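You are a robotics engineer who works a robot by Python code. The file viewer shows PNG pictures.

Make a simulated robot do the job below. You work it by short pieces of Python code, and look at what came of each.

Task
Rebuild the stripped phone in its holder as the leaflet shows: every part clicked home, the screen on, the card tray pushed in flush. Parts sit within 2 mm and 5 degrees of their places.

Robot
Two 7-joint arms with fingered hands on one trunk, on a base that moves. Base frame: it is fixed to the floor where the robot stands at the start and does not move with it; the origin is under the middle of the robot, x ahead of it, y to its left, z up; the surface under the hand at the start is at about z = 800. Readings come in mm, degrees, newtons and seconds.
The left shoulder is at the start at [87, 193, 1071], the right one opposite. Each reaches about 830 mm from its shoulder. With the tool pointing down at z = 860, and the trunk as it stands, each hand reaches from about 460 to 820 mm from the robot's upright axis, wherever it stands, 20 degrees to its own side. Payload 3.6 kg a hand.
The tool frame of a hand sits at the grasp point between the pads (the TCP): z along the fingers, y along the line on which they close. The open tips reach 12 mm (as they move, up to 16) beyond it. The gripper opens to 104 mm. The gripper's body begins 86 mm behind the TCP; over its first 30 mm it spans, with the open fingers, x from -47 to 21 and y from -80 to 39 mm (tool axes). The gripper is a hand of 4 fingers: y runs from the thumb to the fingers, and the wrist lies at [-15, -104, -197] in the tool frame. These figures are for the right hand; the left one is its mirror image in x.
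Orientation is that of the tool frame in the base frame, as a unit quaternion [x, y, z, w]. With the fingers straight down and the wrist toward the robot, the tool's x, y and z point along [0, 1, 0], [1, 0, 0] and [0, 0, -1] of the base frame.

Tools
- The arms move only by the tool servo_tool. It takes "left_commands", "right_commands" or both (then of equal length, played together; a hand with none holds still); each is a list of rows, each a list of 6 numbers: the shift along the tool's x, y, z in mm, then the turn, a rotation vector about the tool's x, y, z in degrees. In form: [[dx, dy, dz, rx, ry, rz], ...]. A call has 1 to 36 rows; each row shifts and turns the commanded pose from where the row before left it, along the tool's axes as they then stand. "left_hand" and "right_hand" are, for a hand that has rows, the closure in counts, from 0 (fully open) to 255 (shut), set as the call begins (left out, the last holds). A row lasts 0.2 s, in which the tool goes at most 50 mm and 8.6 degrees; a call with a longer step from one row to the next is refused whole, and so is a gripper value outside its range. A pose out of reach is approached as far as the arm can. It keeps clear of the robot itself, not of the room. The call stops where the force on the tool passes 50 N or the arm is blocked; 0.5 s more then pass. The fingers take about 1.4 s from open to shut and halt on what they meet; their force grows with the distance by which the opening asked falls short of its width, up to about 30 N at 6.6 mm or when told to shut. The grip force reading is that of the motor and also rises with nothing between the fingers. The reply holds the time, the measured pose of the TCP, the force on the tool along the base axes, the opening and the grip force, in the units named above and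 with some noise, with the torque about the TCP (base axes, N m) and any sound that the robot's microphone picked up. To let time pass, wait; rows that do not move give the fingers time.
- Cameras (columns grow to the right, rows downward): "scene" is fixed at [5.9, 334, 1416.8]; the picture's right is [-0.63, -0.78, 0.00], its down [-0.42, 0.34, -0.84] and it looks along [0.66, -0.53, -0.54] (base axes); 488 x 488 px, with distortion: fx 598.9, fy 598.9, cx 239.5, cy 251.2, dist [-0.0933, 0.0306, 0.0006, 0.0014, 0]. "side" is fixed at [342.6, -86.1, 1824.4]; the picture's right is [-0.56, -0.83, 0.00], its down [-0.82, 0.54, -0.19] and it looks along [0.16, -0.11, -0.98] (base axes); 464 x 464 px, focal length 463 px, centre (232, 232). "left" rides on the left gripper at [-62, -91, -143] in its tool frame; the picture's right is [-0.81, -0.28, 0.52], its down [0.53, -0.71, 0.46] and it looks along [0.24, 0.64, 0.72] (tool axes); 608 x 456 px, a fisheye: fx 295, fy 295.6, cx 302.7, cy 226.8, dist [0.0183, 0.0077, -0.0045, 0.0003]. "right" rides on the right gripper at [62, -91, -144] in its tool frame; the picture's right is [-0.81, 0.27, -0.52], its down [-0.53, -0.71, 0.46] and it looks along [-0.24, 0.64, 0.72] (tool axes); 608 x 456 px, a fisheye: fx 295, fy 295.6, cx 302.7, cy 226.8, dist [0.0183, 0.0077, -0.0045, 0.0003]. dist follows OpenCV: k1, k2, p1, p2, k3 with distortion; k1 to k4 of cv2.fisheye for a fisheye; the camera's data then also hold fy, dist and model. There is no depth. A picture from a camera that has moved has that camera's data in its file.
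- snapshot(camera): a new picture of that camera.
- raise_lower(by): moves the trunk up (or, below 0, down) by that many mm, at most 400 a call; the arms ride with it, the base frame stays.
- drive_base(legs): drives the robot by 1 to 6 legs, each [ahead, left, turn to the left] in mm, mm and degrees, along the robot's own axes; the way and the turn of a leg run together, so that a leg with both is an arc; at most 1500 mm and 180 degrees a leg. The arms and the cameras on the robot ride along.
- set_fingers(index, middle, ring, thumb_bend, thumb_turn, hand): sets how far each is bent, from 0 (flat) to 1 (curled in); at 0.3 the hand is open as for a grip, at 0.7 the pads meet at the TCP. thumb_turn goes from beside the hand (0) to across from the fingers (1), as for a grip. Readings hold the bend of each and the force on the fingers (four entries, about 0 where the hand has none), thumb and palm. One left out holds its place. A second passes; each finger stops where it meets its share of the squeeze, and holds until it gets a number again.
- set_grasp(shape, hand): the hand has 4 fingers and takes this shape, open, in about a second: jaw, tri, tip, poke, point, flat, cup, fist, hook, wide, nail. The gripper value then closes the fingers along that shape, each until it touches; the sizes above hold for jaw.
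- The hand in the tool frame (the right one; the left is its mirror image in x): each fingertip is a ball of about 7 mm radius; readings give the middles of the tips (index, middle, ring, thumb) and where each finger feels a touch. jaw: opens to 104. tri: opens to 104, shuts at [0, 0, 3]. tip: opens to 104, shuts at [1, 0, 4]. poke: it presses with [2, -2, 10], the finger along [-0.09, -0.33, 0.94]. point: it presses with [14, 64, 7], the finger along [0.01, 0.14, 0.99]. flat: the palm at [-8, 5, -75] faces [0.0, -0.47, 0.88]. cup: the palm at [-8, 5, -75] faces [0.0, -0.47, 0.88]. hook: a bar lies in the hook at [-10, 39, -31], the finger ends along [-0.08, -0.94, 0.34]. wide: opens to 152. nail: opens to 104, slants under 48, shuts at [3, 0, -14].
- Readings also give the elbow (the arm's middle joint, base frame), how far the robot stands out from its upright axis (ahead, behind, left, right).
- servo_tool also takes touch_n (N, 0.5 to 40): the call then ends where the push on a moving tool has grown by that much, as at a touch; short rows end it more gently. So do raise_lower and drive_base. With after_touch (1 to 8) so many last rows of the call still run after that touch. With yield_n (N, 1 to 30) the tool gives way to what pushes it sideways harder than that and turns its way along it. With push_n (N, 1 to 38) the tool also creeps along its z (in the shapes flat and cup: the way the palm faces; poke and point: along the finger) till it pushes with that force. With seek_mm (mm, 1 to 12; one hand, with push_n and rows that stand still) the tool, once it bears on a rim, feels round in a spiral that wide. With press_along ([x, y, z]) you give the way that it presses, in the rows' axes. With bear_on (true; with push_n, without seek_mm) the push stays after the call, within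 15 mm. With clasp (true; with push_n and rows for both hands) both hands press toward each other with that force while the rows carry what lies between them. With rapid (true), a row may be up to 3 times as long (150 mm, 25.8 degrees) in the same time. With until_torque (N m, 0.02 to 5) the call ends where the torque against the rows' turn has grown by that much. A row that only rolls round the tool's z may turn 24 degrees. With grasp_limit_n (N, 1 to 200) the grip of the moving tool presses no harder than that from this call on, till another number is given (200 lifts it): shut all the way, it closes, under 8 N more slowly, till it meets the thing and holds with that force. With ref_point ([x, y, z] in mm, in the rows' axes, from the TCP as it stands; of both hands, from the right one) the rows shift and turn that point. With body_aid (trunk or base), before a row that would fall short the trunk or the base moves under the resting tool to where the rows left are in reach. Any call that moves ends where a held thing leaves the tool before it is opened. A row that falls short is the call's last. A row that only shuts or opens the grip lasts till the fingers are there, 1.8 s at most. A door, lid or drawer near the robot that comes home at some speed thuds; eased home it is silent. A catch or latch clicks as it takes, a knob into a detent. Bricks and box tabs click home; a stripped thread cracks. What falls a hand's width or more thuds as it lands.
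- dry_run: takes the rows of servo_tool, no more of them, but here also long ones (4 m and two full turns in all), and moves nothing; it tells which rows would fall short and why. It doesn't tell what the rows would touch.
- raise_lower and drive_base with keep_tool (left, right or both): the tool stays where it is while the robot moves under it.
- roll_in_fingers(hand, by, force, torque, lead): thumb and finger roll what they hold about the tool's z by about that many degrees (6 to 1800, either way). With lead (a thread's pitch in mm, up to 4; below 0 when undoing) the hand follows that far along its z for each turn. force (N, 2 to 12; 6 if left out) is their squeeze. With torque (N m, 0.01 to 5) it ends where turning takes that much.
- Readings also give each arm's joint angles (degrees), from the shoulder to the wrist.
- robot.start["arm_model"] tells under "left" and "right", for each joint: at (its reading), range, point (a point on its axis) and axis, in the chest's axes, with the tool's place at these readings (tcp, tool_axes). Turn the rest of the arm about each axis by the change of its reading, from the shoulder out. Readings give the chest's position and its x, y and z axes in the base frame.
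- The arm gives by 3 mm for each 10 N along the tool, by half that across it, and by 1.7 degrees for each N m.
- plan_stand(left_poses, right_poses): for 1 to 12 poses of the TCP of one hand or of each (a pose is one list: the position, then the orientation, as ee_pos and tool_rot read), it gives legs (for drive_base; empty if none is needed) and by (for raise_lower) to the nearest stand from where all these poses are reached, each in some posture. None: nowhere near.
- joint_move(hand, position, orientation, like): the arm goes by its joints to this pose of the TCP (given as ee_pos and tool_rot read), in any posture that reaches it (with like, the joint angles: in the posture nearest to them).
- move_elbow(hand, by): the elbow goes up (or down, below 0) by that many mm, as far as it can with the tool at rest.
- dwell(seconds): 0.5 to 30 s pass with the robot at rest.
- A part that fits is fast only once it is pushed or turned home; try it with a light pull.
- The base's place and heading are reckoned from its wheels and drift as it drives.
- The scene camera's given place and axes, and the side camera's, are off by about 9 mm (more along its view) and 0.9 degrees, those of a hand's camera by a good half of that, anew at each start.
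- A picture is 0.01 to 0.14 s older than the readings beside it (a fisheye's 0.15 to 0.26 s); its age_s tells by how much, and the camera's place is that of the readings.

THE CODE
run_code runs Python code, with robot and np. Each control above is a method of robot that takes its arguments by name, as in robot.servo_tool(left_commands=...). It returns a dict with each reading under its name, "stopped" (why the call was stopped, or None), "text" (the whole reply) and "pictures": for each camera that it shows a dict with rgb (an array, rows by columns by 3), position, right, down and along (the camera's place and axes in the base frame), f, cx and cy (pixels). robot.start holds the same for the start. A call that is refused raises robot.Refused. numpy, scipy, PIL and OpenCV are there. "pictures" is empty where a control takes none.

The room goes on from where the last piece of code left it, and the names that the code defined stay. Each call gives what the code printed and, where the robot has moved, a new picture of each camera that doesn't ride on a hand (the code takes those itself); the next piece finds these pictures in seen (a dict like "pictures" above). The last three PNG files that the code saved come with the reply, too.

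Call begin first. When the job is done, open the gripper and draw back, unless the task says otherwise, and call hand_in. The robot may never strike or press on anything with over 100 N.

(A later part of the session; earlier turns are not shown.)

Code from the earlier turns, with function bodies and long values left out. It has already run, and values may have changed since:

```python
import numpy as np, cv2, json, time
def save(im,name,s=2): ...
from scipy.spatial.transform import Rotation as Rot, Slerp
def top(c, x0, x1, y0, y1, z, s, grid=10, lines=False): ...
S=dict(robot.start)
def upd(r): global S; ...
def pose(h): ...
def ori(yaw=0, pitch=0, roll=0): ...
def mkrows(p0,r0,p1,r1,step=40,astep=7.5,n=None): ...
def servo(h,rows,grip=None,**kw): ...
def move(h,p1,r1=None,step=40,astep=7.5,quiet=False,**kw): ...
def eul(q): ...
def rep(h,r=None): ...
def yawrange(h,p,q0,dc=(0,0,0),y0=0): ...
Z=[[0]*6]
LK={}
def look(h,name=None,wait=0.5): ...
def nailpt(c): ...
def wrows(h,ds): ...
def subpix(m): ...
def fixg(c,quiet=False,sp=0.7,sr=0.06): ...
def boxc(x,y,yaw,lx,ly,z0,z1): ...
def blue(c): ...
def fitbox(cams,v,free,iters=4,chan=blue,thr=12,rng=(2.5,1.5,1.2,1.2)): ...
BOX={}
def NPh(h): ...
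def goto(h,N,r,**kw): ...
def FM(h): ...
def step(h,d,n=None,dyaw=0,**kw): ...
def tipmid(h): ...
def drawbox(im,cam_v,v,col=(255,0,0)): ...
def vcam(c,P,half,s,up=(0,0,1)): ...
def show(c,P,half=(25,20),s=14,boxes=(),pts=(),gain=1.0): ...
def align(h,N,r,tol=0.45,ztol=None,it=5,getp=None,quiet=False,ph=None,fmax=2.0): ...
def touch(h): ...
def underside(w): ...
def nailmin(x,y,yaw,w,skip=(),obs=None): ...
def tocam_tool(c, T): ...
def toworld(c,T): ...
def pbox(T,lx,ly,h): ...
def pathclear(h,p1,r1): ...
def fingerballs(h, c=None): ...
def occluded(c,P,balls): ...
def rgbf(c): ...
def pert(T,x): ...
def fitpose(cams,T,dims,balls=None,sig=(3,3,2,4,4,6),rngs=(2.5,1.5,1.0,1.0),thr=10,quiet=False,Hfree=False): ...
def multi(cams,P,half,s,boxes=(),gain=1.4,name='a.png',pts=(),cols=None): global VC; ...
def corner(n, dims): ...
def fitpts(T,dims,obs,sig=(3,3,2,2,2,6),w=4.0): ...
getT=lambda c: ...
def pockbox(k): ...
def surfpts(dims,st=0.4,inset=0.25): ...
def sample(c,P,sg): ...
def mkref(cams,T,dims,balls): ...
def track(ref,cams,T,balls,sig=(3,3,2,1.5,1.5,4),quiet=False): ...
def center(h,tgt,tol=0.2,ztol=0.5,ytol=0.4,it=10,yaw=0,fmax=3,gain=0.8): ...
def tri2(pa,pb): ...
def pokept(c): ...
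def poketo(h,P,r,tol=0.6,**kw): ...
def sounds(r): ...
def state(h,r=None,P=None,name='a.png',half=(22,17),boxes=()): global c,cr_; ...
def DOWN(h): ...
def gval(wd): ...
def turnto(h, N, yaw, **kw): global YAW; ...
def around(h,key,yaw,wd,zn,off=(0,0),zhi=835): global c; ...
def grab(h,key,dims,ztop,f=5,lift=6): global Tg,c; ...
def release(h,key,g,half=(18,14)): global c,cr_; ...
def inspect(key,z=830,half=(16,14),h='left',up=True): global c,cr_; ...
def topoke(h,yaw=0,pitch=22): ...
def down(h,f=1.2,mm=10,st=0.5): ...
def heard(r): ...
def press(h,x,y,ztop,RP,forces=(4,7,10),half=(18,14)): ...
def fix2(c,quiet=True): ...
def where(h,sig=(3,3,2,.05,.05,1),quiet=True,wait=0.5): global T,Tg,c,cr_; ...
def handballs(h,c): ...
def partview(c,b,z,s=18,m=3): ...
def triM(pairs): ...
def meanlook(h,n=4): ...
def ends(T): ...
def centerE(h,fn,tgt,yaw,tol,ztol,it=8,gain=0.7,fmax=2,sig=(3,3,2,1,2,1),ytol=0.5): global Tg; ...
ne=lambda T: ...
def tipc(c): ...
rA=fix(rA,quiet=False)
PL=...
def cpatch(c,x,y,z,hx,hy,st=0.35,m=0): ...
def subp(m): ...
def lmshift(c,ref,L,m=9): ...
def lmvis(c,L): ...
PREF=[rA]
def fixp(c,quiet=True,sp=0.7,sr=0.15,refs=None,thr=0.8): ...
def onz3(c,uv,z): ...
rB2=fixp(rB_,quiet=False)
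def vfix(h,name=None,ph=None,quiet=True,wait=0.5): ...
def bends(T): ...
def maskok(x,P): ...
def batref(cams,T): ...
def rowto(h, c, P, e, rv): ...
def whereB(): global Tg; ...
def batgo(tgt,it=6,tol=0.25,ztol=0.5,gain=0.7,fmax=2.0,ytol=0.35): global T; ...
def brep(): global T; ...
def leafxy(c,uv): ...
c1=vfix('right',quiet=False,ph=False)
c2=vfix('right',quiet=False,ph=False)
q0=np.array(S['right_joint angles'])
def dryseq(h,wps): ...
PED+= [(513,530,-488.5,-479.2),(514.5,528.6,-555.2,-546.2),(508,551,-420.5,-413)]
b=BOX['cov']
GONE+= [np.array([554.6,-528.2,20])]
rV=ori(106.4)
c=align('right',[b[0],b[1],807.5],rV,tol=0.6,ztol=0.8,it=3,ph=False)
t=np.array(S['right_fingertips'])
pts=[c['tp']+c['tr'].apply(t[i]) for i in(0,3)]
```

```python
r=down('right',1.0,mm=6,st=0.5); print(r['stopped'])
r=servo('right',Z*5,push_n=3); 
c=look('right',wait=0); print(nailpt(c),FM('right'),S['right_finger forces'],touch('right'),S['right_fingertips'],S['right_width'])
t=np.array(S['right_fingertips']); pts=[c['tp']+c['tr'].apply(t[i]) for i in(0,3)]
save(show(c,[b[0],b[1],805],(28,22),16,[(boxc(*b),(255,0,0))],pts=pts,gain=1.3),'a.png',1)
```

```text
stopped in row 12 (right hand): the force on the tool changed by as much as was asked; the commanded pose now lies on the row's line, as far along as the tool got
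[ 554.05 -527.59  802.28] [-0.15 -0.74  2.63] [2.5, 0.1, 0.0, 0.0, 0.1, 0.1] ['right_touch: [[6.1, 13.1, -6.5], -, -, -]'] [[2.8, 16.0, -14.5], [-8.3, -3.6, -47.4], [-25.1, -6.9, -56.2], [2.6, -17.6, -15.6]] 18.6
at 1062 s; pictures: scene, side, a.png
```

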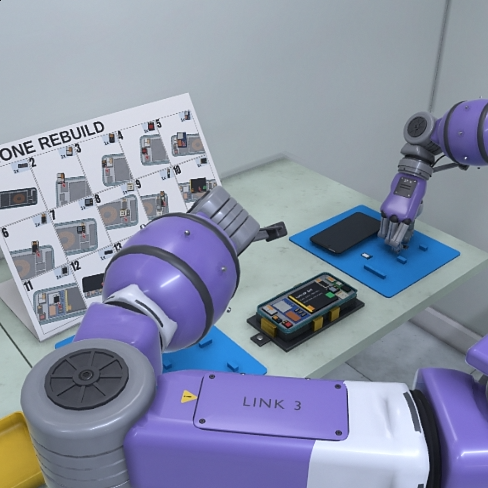

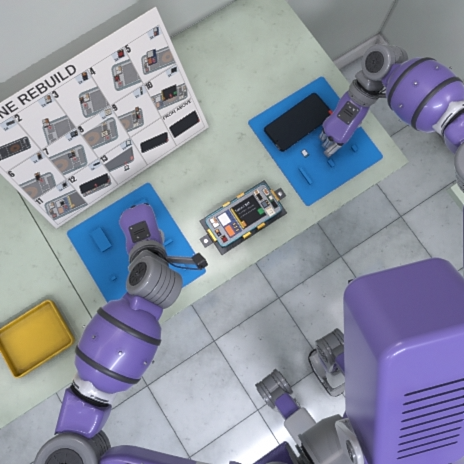

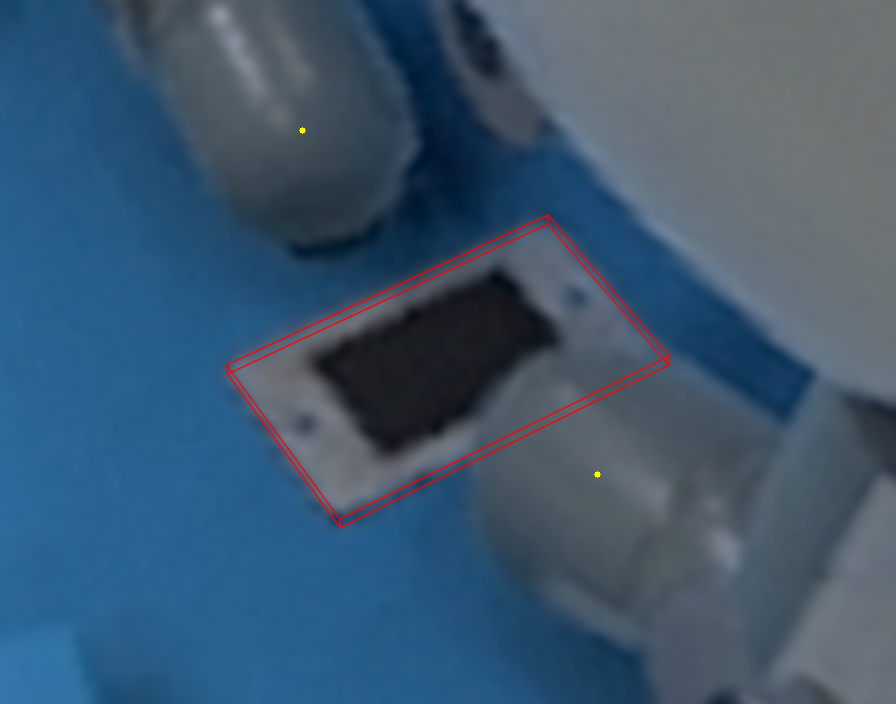

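```python
# pitch so that the thumb side (tool -y) goes down (tool +z): rotation about tool x by negative angle
r=servo('right',[[0,0,0,-0.5,0,0]]*3+Z*3,push_n=3.5,ref_point=[3,0,-6.3])
c=look('right',wait=0); print(nailpt(c),eul(c['tr']),FM('right'),S['right_finger forces'],touch('right'),S['right_fingertips'],S['right_width'])
```

```text
[ 554.2  -527.57  802.39] [106.6   1.4   0. ] [ 0.16 -1.24  3.84] [1.9, 0.0, 0.1, 0.0, 1.8, 0.0] ['right_touch: [[6.7, 13.5, -8.0], -, -, [1.8, -18.2, -6.3]]'] [[3.2, 16.9, -14.2], [-8.3, -3.6, -47.4], [-25.1, -6.9, -56.2], [2.6, -17.6, -15.6]] 19.0
at 1063 s; pictures: scene, side
```

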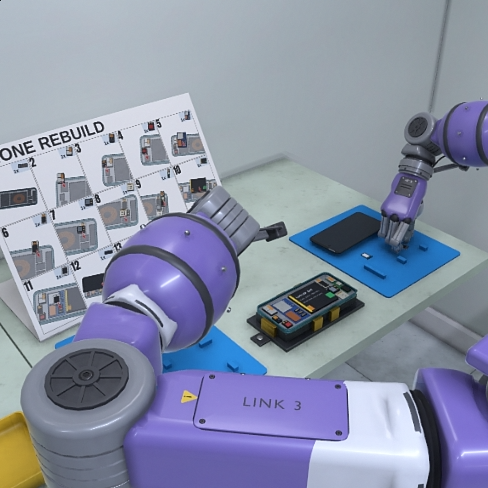

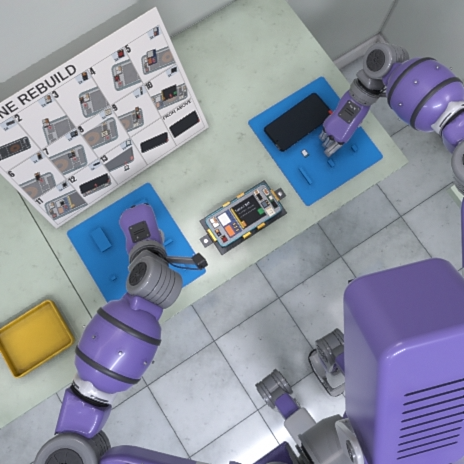

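```python
r=servo('right',Z*4,grip=255,grasp_limit_n=5,push_n=3); rep('right',r)
c=look('right',wait=0); print(nailpt(c),FM('right'),S['right_finger forces'],touch('right'),S['right_fingertips'],S['right_width'])
save(show(c,[b[0],b[1],805],(28,22),16,[(boxc(*b),(255,0,0))],gain=1.3),'a.png',1)
```

```text
right t 1064.4 p [ 557.3 -527.4  794.4] ypr [106.6   1.3   0. ] F [0.3, -0.8, 0.9] w 8.2 g 4.7 stop None ["right joints allow a turn about the tool's z of: [100.0, -20.0]"]
[ 554.25 -528.04  801.61] [0.15 0.63 2.47] [0.7, 0.0, 0.0, 0.0, 0.6, 0.1] ['right_touch: [[5.7, 6.3, -8.5], -, -, [-0.4, -5.9, -9.2]]'] [[4.3, 7.9, -15.6], [-8.2, -4.7, -52.1], [-24.5, -7.3, -60.0], [1.2, -12.7, -16.8]] 8.2
at 1064 s; pictures: scene, side, a.png
```

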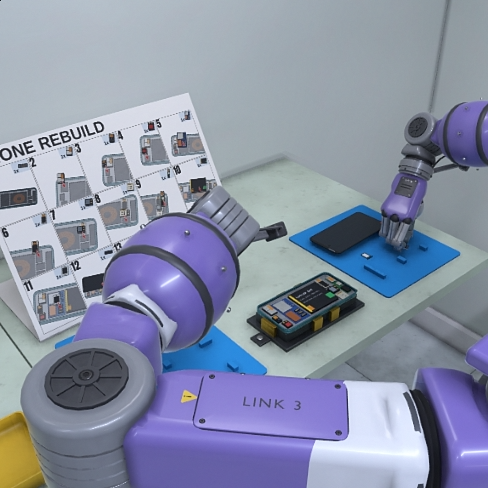

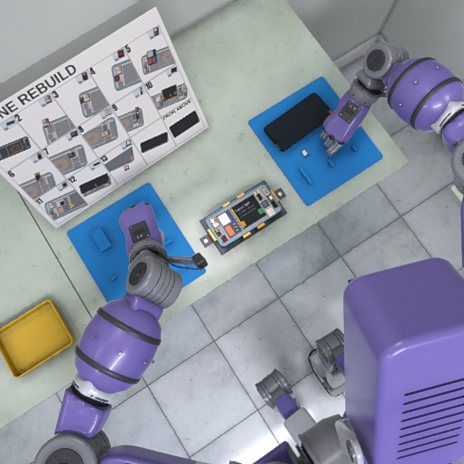

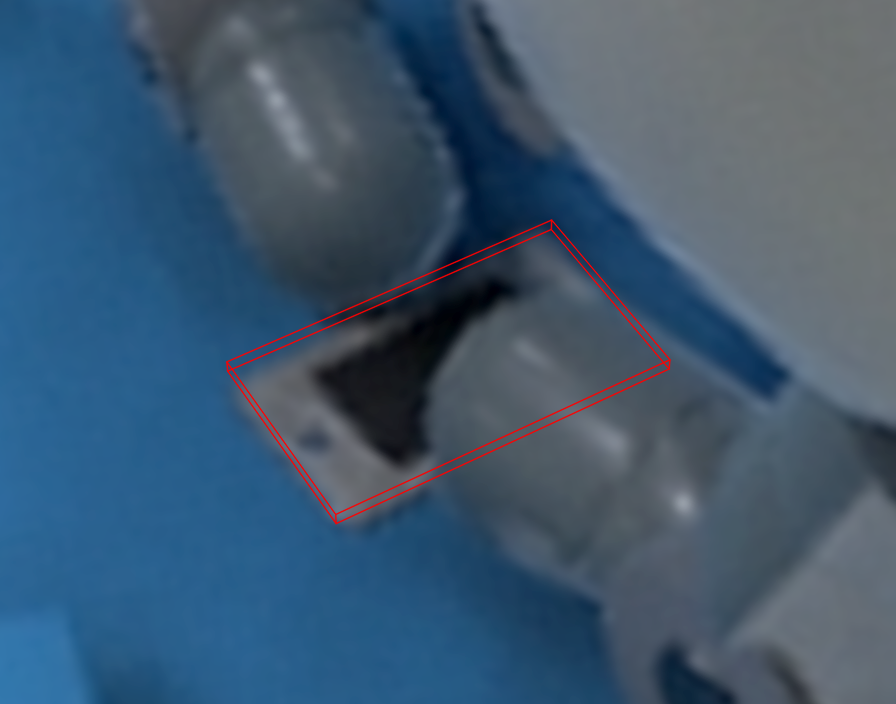

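```python
r=servo('right',Z*5); rep('right',r)
c=look('right',wait=0); print(nailpt(c),FM('right'),S['right_finger forces'],touch('right'),S['right_fingertips'],S['right_width'])
save(show(c,[b[0],b[1],805],(28,22),16,[(boxc(*b),(255,0,0))],gain=1.3),'a.png',1)
```

```text
right t 1065.7 p [ 557.9 -527.2  796.5] ypr [106.6   1.3   0. ] F [-0.5, 0.5, 1.5] w 0.2 g 4.9 stop stopped in row 4 (right hand): the held thing left the tool; the commanded pose is now the measured one ["right joints allow a turn about the tool's z of: [100.0, -20.0]", 'stopped in row 4 (right hand): the held thing left the tool; the commanded pose is now the measured one']
[ 554.47 -527.6   802.99] [ 0.41 -0.45  1.04] [0.0, 0.0, 0.1, 0.0, 0.0, 0.0] [] [[3.4, 4.3, -15.9], [-7.4, -3.5, -57.2], [-25.7, -5.5, -64.0], [2.8, -8.3, -15.3]] 0.2
at 1066 s; pictures: scene, side, a.png
```

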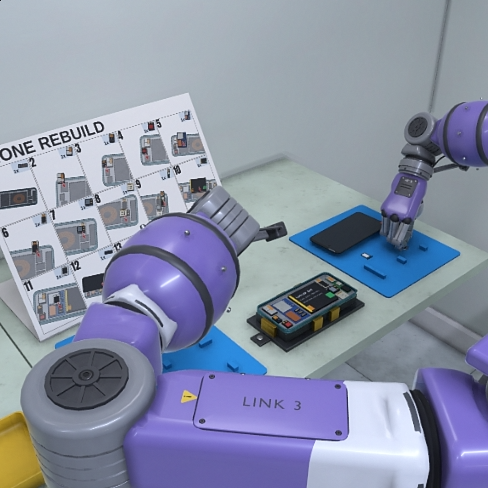

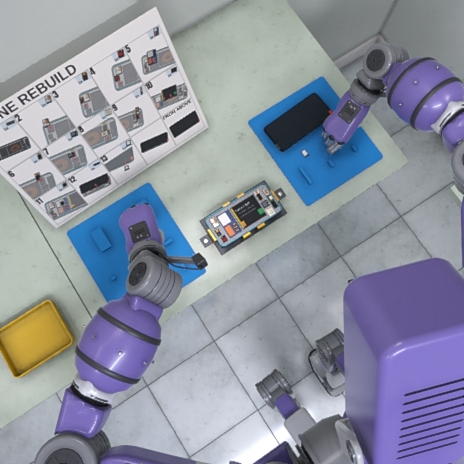

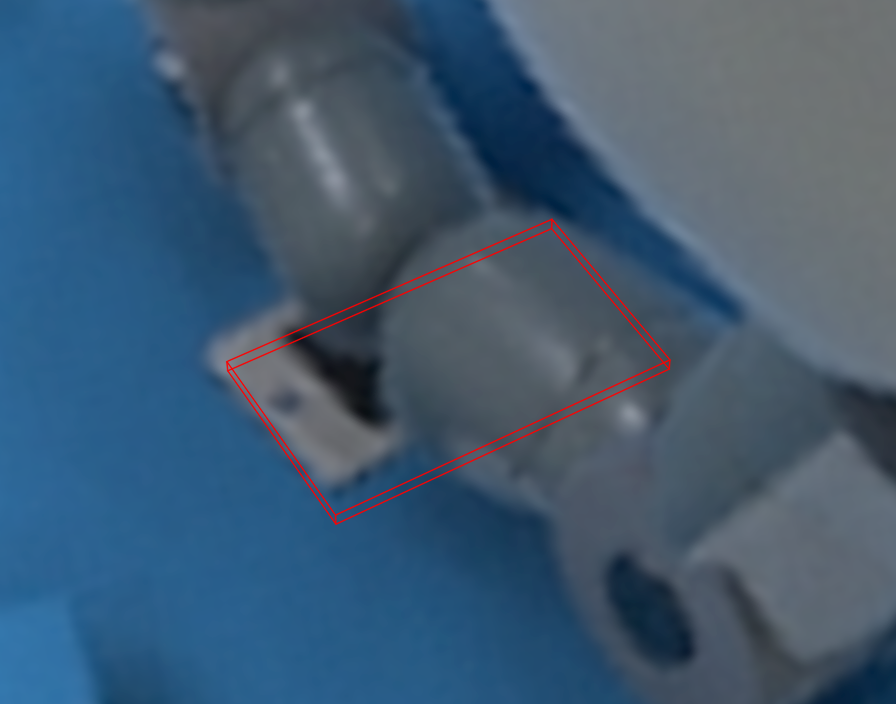

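```python
step('right',[0,0,9],n=3)
servo('right',Z*3,grip=gval(24))
c=look('right'); 
def covfit(c,b):
    return fitbox([c],b,[0,1,2],chan=lambda c:-c['rgb'][...,0].astype(np.float32),thr=12,rng=(4,2,1.2,1.2))
v,e,n=covfit(c,b+[-0.5,2,0,0,0,0,0]); print(v,e,n)
save(show(c,[b[0],b[1],805],(28,22),16,[(boxc(*v),(255,0,0))],gain=1.3),'a.png',1)
for g in (205,215,220,225,230):
    servo('right',Z*2,grip=190); servo('right',Z*3,grip=g); t=np.array(S['right_fingertips']); print(g,S['right_width'],t[0],t[3])
```

```text
[ 552.61 -525.41   24.     24.     14.    803.3   804.2 ] 0.18566840224966175 41
205 20.9 [  2.9  19.  -14.6] [  3.3 -17.9 -15.2]
215 16.5 [  2.9  16.1 -12.8] [  3.3 -15.7 -14.4]
220 14.3 [  3.2  13.5 -14. ] [  3.2 -15.1 -15.3]
225 11.9 [  2.6  13.  -13.9] [  3.6 -14.2 -14.8]
230 11.2 [  3.3  11.9 -14.1] [  3.  -13.  -15.3]
at 1080 s; pictures: scene, side, a.png
```

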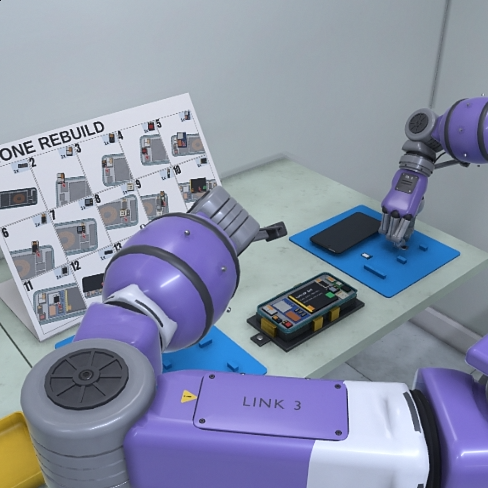

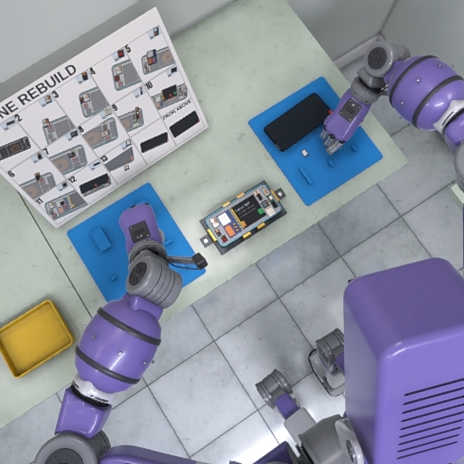

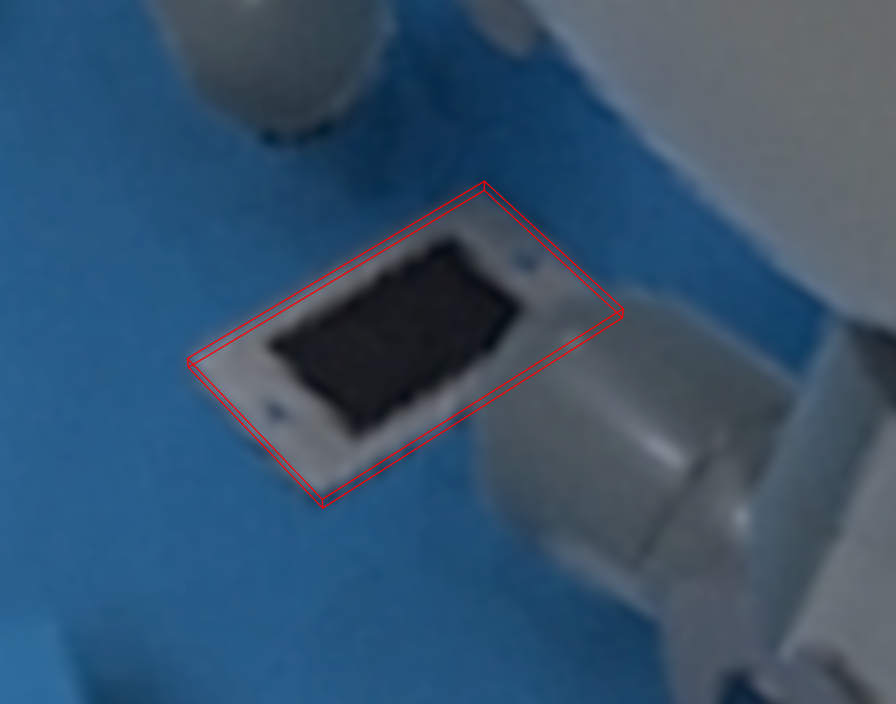

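```python
BOX['cov']=v.copy(); b=BOX['cov']
print(nailmin(b[0],b[1],112,15,['cov']))
servo('right',Z*2,grip=190); servo('right',Z*3,grip=218,grasp_limit_n=7)
rV=ori(112,0.5)
off=rV.apply([0,0.8,0])
c=align('right',[b[0]+off[0],b[1]+off[1],807],rV,tol=0.55,ztol=0.9,it=4,ph=False)
v,e,n=covfit(c,b); print(v,e,n)
r=down('right',1.0,mm=6,st=0.5); print(r['stopped'])
r=servo('right',Z*6,push_n=5)
c=look('right',wait=0); print(nailpt(c),eul(c['tr']),FM('right'),S['right_finger forces'],touch('right'),S['right_fingertips'],S['right_width'])
save(show(c,[b[0],b[1],805],(22,18),20,[(boxc(*b),(255,0,0))],gain=1.3),'a.png',1)
```

```text
{'ped7': np.float64(795.4)}
fixg failed 0
fixg failed 0
fixg failed 0
fixg failed 0
fixg failed 0
align right 4 at [ 552.98 -523.55  807.62] err [-0.67 -1.12 -0.62] ypr [112.5    0.73   0.05] F [ 0.09  0.57 -0.1 ]
[ 553.76 -525.01   22.55   24.     14.    803.3   804.2 ] 0.20479819043765873 35
stopped in row 8 (right hand): the force on the tool changed by as much as was asked; the commanded pose now lies on the row's line, as far along as the tool got
[ 551.91 -524.4   801.72] [112.46   0.62   0.03] [-0.53 -0.44  4.55] [2.3, 0.0, 0.0, 0.1, 2.2, 0.0] ['right_touch: [[5.7, 13.4, -7.4], -, -, [1.7, -14.6, -6.3]]'] [[4.1, 15.1, -14.0], [-9.1, -3.8, -47.0], [-25.6, -7.3, -54.5], [2.0, -15.7, -15.6]] 15.4
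at 1091 s; pictures: scene, side, a.png
```

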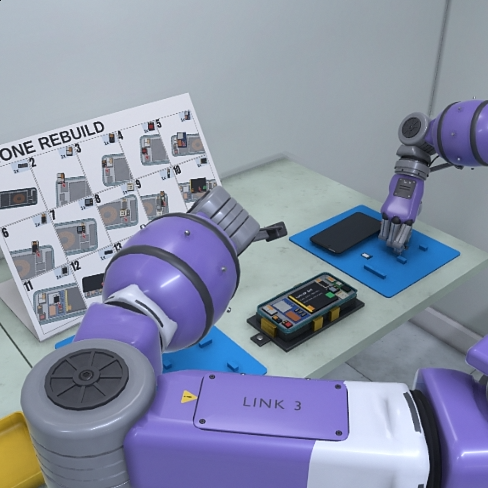

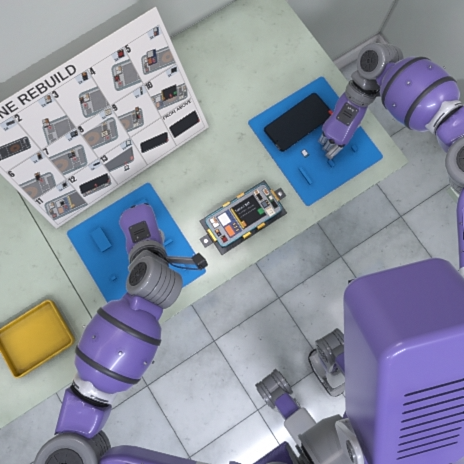

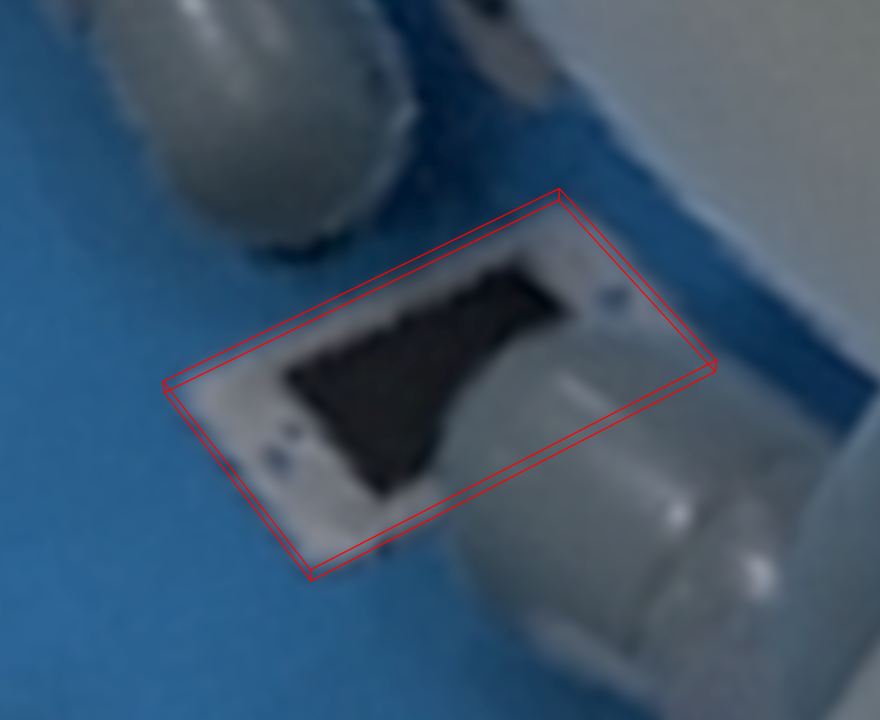

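```python
def covstate(name='a.png'):
    global c
    c=look('right',wait=0); print(nailpt(c),eul(c['tr']),FM('right'),S['right_finger forces'],touch('right'),np.array(S['right_fingertips'])[[0,3]].tolist(),S['right_width'],S['right_grasp_force'])
    return show(c,[b[0],b[1],nailpt(c)[2]+2],(22,18),18,[(boxc(*b),(255,0,0))],gain=1.3)
r=servo('right',Z*8,grip=228,push_n=5.5); im1=covstate()
save(im1,'a.png',1)
```

```text
[ 553.08 -525.14  803.72] [112.29   0.68  -0.03] [ 0.1  -0.18  4.95] [3.0, 0.1, 0.1, 0.1, 0.0, 0.0] ['right_touch: [[7.2, 8.0, -7.7], -, -, -]'] [[3.6, 11.5, -14.3], [3.0, -14.7, -15.8]] 12.0 0.1
at 1094 s; pictures: scene, side, a.png
```

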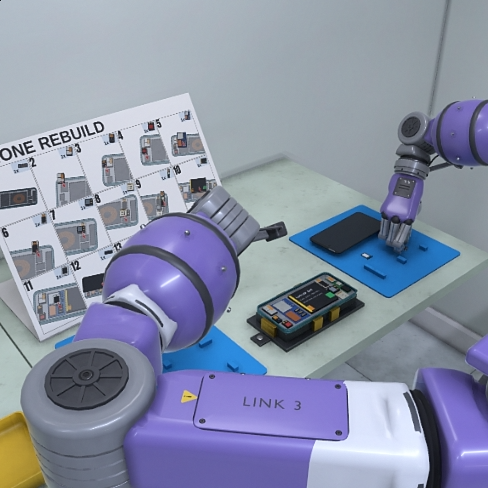

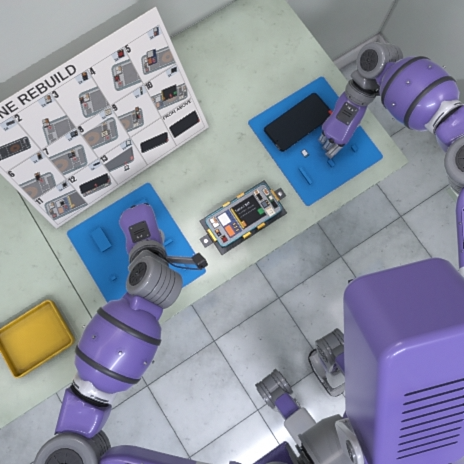

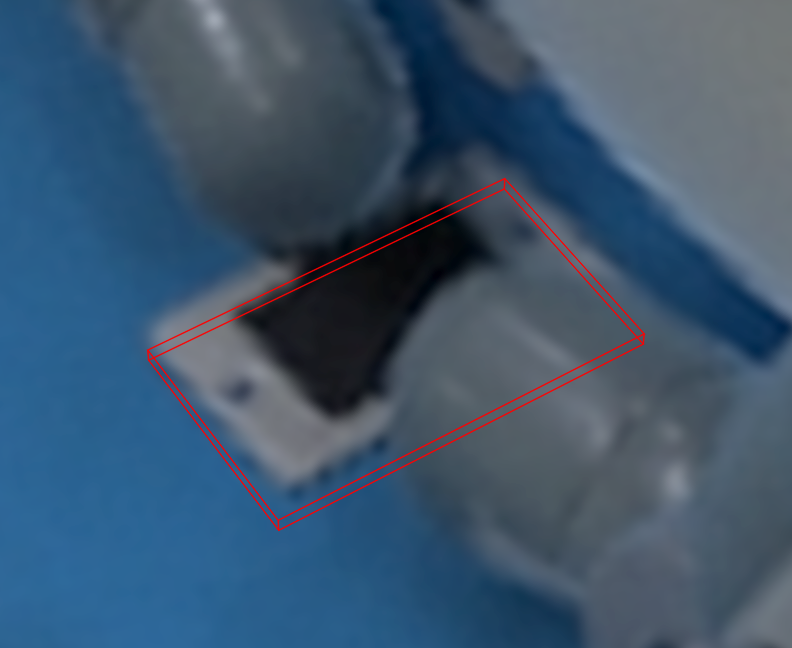

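```python
step('right',[0,0,5],n=3)
servo('right',Z*2,grip=190); servo('right',Z*3,grip=219,grasp_limit_n=7)
c=look('right'); v,e,n=covfit(c,b+[-0.5,1.5,0,0,0,0,0]); print(v,e,n); BOX['cov']=v.copy(); b=BOX['cov']
im0=show(c,[b[0],b[1],805],(22,18),18,[(boxc(*b),(255,0,0))],gain=1.3)
rV=ori(112,0.5,3)
off=rV.apply([-1.5,0.5,0])
c=align('right',[b[0]+off[0],b[1]+off[1],806.5],rV,tol=0.55,ztol=0.9,it=4,ph=False)
r=down('right',1.0,mm=6,st=0.5); print(r['stopped'])
for i in range(6):
    r=servo('right',wrows('right',[[0,0,-0.5]])+Z*3); f=S['right_finger forces']; print(FM('right'),f,touch('right'))
    if min(f[0],f[4])>2.4 or f[0]+f[4]>8: break
save(np.hstack([im0,covstate()]),'a.png',1)
```

```text
[ 552.88 -523.26   28.82   24.     14.    803.3   804.2 ] 0.21254310562145864 35
fixg failed 0
fixg failed 0
fixg failed 0
fixg failed 0
fixg failed 0
align right 4 at [ 553.65 -522.79  806.44] err [0.43 0.56 0.06] ypr [111.84   0.51   2.85] F [ 0.03 -0.09  0.22]
stopped in row 12 (right hand): the force on the tool changed by as much as was asked; the commanded pose now lies on the row's line, as far along as the tool got
[0.37 0.32 0.08] [0.2, 0.0, 0.1, 0.0, 0.1, 0.0] []
[-0.52 -0.87  2.66] [2.0, 0.0, 0.0, 0.0, 0.0, 0.1] ['right_touch: [[3.8, 14.5, -6.6], -, -, -]']
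[-0.54 -0.01  2.47] [2.5, 0.0, 0.0, 0.0, 0.0, 0.0] ['right_touch: [[4.5, 12.7, -6.9], -, -, -]']
[-0.25 -0.51  4.49] [3.7, 0.0, 0.0, 0.0, 0.8, 0.1] ['right_touch: [[4.6, 13.5, -6.9], -, -, [0.0, -13.8, -7.6]]']
[-0.41 -1.57  6.27] [4.4, 0.0, 0.0, 0.0, 1.7, 0.0] ['right_touch: [[4.4, 13.6, -7.9], -, -, [-0.1, -13.1, -7.7]]']
[-0.59 -0.85  7.19] [4.9, 0.1, 0.1, 0.0, 2.0, 0.0] ['right_touch: [[4.6, 11.7, -6.8], -, -, [0.4, -10.6, -7.2]]']
[ 553.2  -522.09  802.42] [111.86   0.62   2.85] [-0.59 -0.85  7.19] [4.9, 0.1, 0.1, 0.0, 2.0, 0.0] ['right_touch: [[4.6, 11.7, -6.8], -, -, [0.4, -10.6, -7.2]]'] [[3.0, 13.9, -13.8], [2.9, -14.8, -14.8]] 14.4 0.0
at 1111 s; pictures: scene, side, a.png
```

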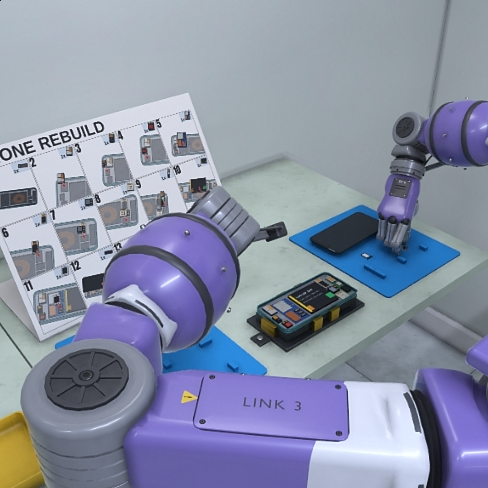

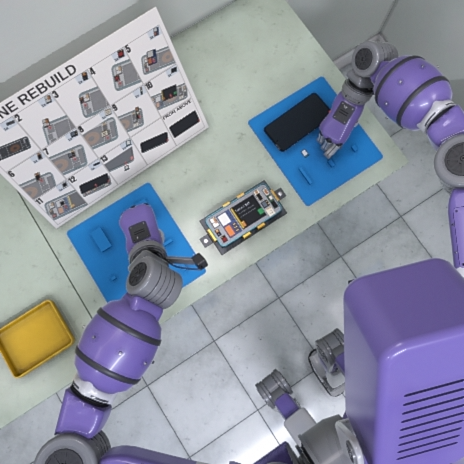

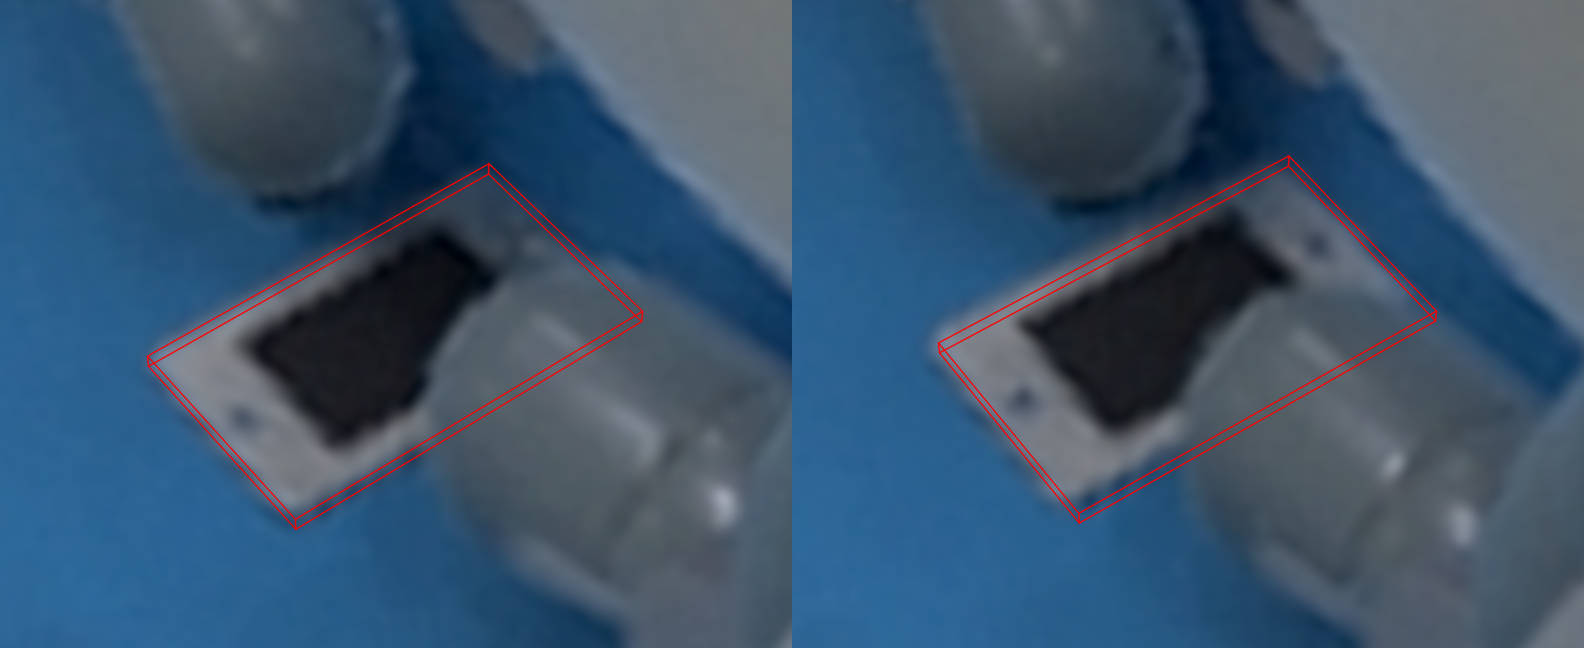

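```python
r=servo('right',Z*5,grip=255,grasp_limit_n=7); print(r['stopped'])
save(covstate(),'a.png',1)
```

```text
None
[ 553.07 -521.98  802.21] [111.93   0.67   2.84] [-0.48  1.79  5.59] [7.6, 0.0, 0.0, 0.1, 7.0, 0.0] ['right_touch: [[1.3, 9.5, -8.1], -, -, [-0.2, -8.1, -7.7]]'] [[3.0, 11.9, -14.8], [3.5, -13.3, -15.4]] 11.4 6.8
at 1113 s; pictures: scene, side, a.png
```

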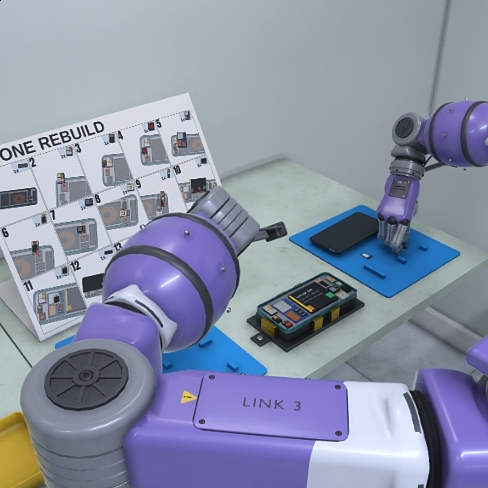

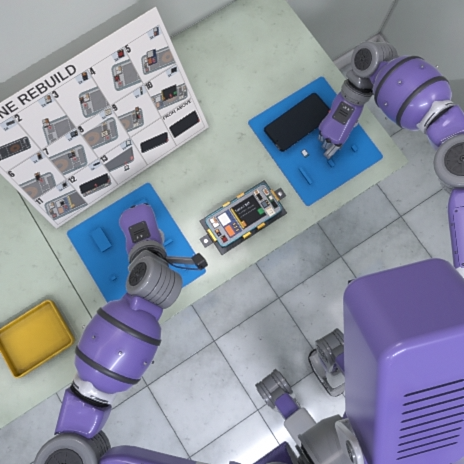

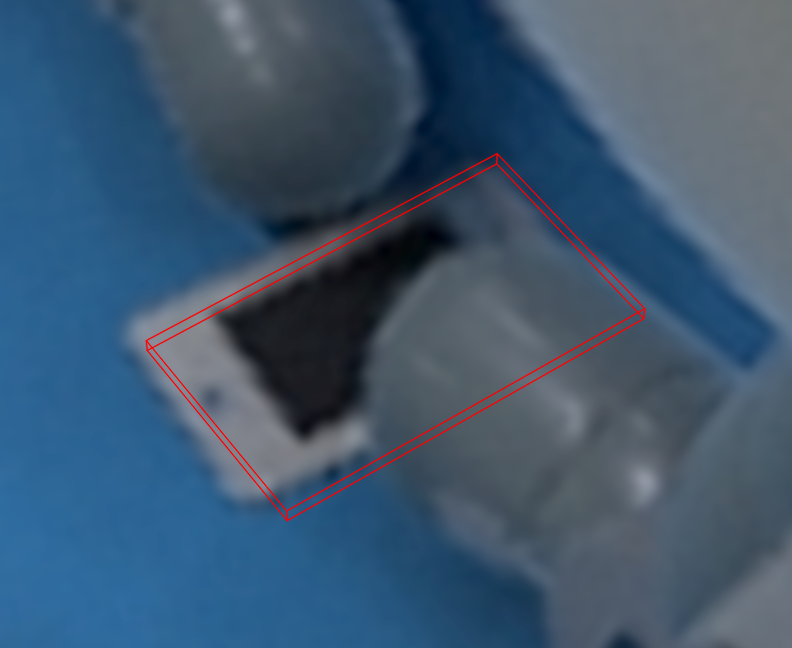

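```python
r=servo('right',wrows('right',[[0,0,8]])+Z*2); print(r['stopped'])
im1=covstate(); upd(robot.dwell(seconds=5)); im2=covstate()
save(np.hstack([im1,im2]),'a.png',1)
```

```text
None
[ 551.67 -522.67  806.38] [111.92   0.48   2.91] [0.14 0.34 0.01] [5.1, 0.0, 0.0, 0.0, 5.0, 0.1] ['right_touch: [[-0.6, 6.0, -9.2], -, -, [0.5, -8.0, -8.5]]'] [[3.2, 11.2, -14.2], [2.5, -13.2, -15.1]] 10.5 6.7
[ 551.56 -522.39  806.64] [111.91   0.49   2.89] [-0.05  0.06  0.03] [5.1, 0.0, 0.0, 0.1, 5.1, 0.0] ['right_touch: [[-1.3, 6.5, -9.3], -, -, [-0.1, -8.4, -7.9]]'] [[2.4, 11.5, -13.7], [2.5, -13.2, -15.1]] 10.4 7.1
at 1119 s; pictures: scene, side, a.png
```

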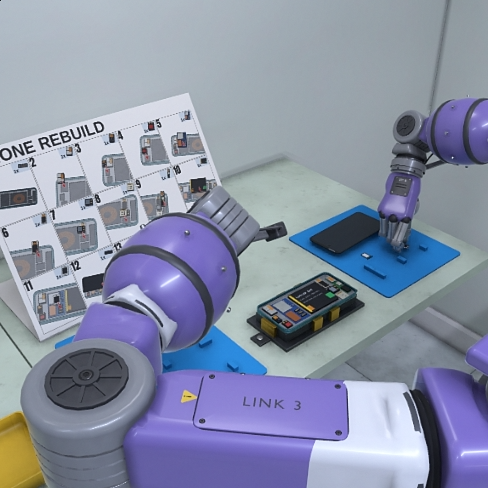

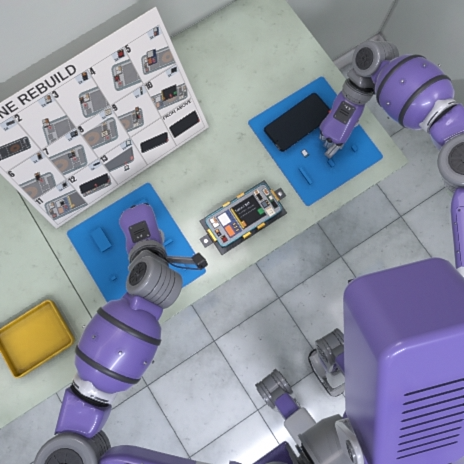

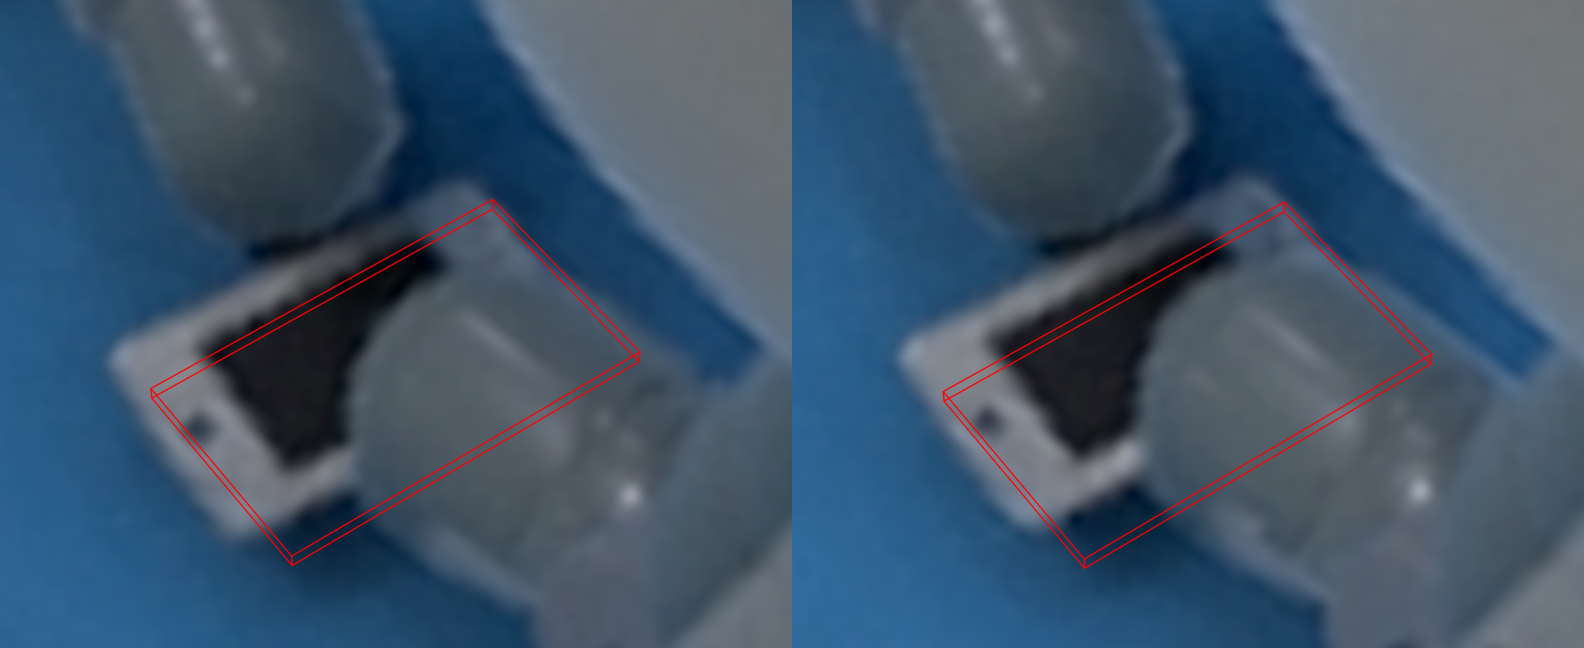

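```python
DV=(24,14,0.7)
Tg=tocam_tool(c,(nailpt(c)+c['tr'].apply([0.3,-0.9,0])+[0,0,1.5],Rot.from_euler('z',22,degrees=True)))
pO,rO=np.array([584,-88,895.]),ori(-34,25,25)
print(pathclear('left',pO,rO)); move('left',pO,rO,quiet=True)
step('right',[0,0,36],n=6)
rV=ori(90,0.5,3)
print(pathclear('right',np.array([512.5,-213.8,842])-rV.apply(NPh('right')),rV))
r=goto('right',[530,-400,843],ori(97,0.5,3),step=12); print(S['right_width'],S['right_finger forces'],S['right_joint angles'])
if not r['stopped']:
    r=goto('right',[512.5,-213,841],rV,step=10); print(S['right_width'],S['right_finger forces'],S['right_joint angles'])
c=vfix('right',quiet=False); cr_=vfix('left',ph=True,wait=0,quiet=False)
T=toworld(c,Tg); print(T[0],nailpt(c))
COV=boxc(512.5,-213.8,0,24,14,828.9,828.9)[:4]
multi([c,cr_],[512.5,-213.8,836],(22,19),18,[(pbox(T,*DV),(255,0,0)),(COV,(0,255,0))],gain=1.4)
```

```text
(312, (123, 858), 'every row is in reach')
(37, (197, 822), 'every row is in reach')
right t 1124.4 p [ 532.3 -397.4  836.1] ypr [97.1  1.   3. ] F [0.5, -0.4, -0.6] w 9.4 g 6.9 stop None ["right joints allow a turn about the tool's z of: [60.0, -40.0]"]
9.4 [5.9, 0.0, 0.1, 0.0, 5.8, 0.0] [-41.2, 133.4, 56.5, 79.4, -34.2, 64.6, 94.9]
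right t 1128.6 p [ 517.6 -213.8  833.9] ypr [90.1  0.3  2.9] F [-0.4, 0.4, 0.4] w 9.3 g 7.0 stop None ["right joints allow a turn about the tool's z of: [20.0, 0.0]"]
9.3 [5.7, 0.1, 0.0, 0.0, 5.8, 0.0] [-48.0, 146.7, 72.8, 91.5, -55.0, 49.2, 133.9]
fixp right [-0.16 -0.26  0.   -0.03  0.02  0.09] ['spk', 'spkc', 'sims', 'simg', 'moto', 'motn', 'usb'] res [0.03 0.04 0.24 0.17 0.34 0.06 0.09]
fixp left [ 0.26 -0.64 -0.28 -0.19 -0.01  0.26] ['spk', 'spkc', 'usb', 'ear', 'fcam'] res [0.07 0.06 0.39 0.1  0.07]
[ 514.22 -215.15  841.39] [ 514.51 -214.25  839.88]
at 1129 s; pictures: scene, side, a.png
```

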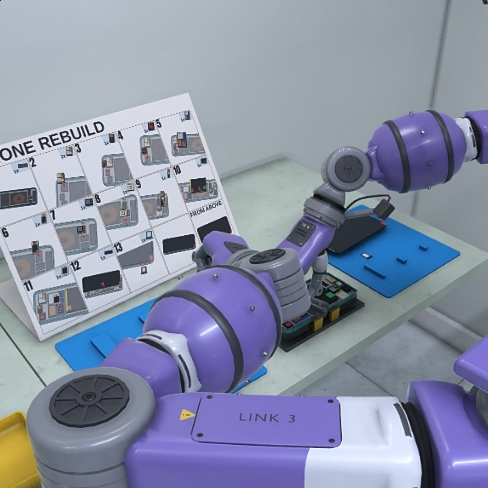

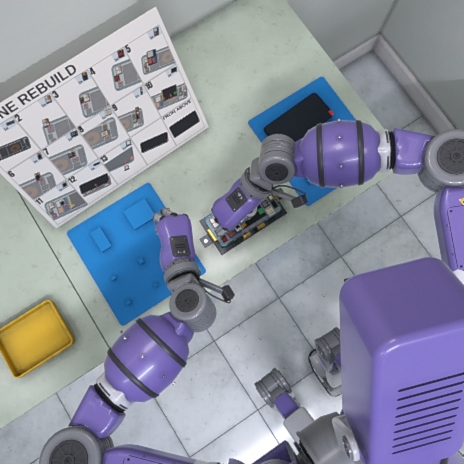

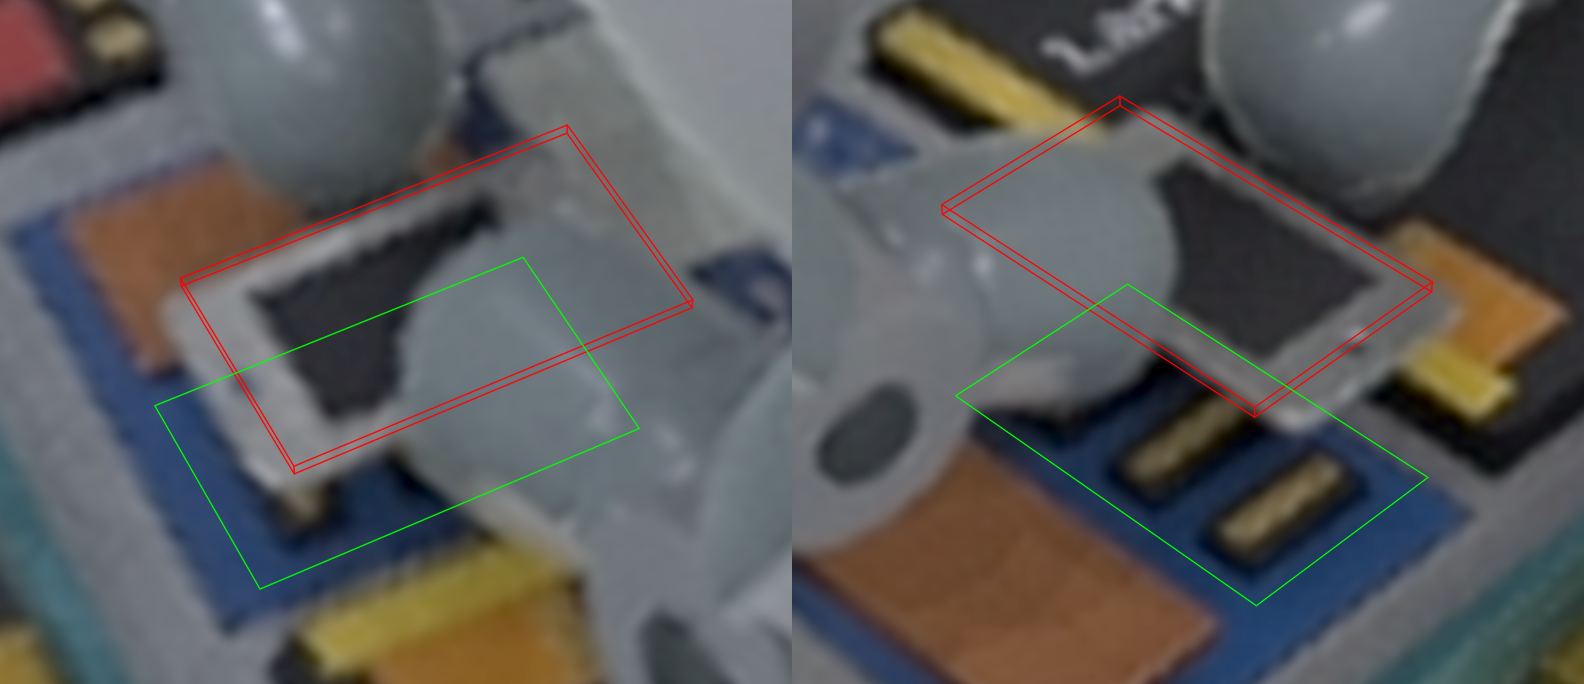

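```python
rL=LK['after_bat_L']; rL['bad']=(); rA['bad']=('shld','rcam','bato','green','label','text','mbon'); rB2['bad']=('bato','green','label','text')
PL.update(bato=[509,-231.5,830.9,7.5,5.5],green=[513,-279.5,830.7,7.5,6],label=[542.5,-243,830.6,4,12],text=[525.5,-255,830.6,2.5,14],mbon=[504,-198.5,828.6,4.5,7.5])
rR=LK['after_bat_R']
for k in('bato','green','label','text','mbon','mbo','shld','rcam','conn'):
    L=PL[k]; s=lmshift(rR,rL,L,m=12); X=np.array(L[:3]); dA=rL['position']-X; dB=rR['position']-X; g_=dA[:2]/dA[2]-dB[:2]/dB[2]
    if s:
        dz=s[0]@g_/(g_@g_); print(k,s[0],round(s[1],2),'z',round(L[2]+dz,2),'res',s[0]-g_*dz)
        if k in('bato','green','label','text','shld','rcam'): L[2]=round(L[2]+dz,2)
PREF[:]=[rL,rR,rA]
LMOFF={'conn','mbo'}
obs=[([-7.5,4.75,0.1],(248,293)),([-7.5,-4.75,0.1],(322,426)),([7.5,4.75,0.1],(491,197)),([-12,7,0],(156,305)),([-12,-7,0],(272,500)),
([7.5,-4.75,0.1],(1185,154)),([-7.5,-4.75,0.1],(1381,283)),([-7.5,4.75,0.1],(1258,366)),([-12,-7,0],(1470,313)),([-12,7,0],(1292,437)),([12,-7,0],(1160,101))]
T1=fitpts(T,DV,obs,sig=(3,3,3,8,8,8),w=4)
Tg=tocam_tool(c,T1); REF=mkref([c,cr_],T1,DV,fingerballs('right',c))
c=vfix('right',quiet=False,wait=0); cr_=vfix('left',ph=True,wait=0,quiet=False)
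T=track(REF,[c,cr_],toworld(c,Tg),fingerballs('right',c)); print(nailpt(c))
multi([c,cr_],[512.5,-213.8,836],(22,19),18,[(pbox(T,*DV),(255,0,0)),(COV,(0,255,0))],gain=1.4)
```

```text
bato [-0.12 -0.55] 0.88 z 830.57 res [-0.07  0.01]
green [-0.05  0.18] 0.98 z 830.81 res [-0.07  0.01]
label [-0.    0.12] 0.92 z 830.67 res [-0.02  0.  ]
text [-0.04  0.15] 0.93 z 830.69 res [-0.06  0.01]
mbon [-0.11  0.04] 0.69 z 828.61 res [-0.11  0.01]
mbo [ 0.08 -0.03] 0.74 z 828.59 res [ 0.08 -0.01]
shld [-0.32 -1.1 ] 0.95 z 828.74 res [-0.17  0.02]
rcam [0.2  1.57] 0.83 z 830.87 res [-0.03  0.  ]
conn [-0.01  0.59] 0.86 z 829.25 res [-0.08  0.01]
fit [ 512.21 -215.86  841.18] ypr [-0.59 -3.36  1.05] res px [ -2.  10.  -1.   7.   0.   1.  -3.   1. -10.  -0.  -2.  -2.  -4.   2.  -2.  -2.  -4.  -4.  -4.  -7.  -4.  -1.]
fixp right [-0.15 -0.26 -0.01 -0.03  0.02  0.09] ['spk', 'spkc', 'sims', 'simg', 'moto', 'motn', 'usb'] res [0.04 0.04 0.24 0.18 0.34 0.06 0.09]
fixp left [ 0.09 -0.86  0.08 -0.1  -0.02  0.3 ] ['spk', 'spkc', 'simg', 'chgo', 'usb', 'ear', 'fcam', 'rcam', 'green', 'label', 'mbon'] res [0.09 0.15 0.2  0.22 0.08 0.1  0.07 0.37 0.41 0.05 0.05]
track [ 512.2  -215.93  841.27] ypr [-0.58 -3.38  1.09] dx [-0.01 -0.07  0.11  0.04 -0.02  0.01] ncc [1.0, 1.0]
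[ 514.52 -214.26  839.87]
at 1129 s; pictures: a.png
```

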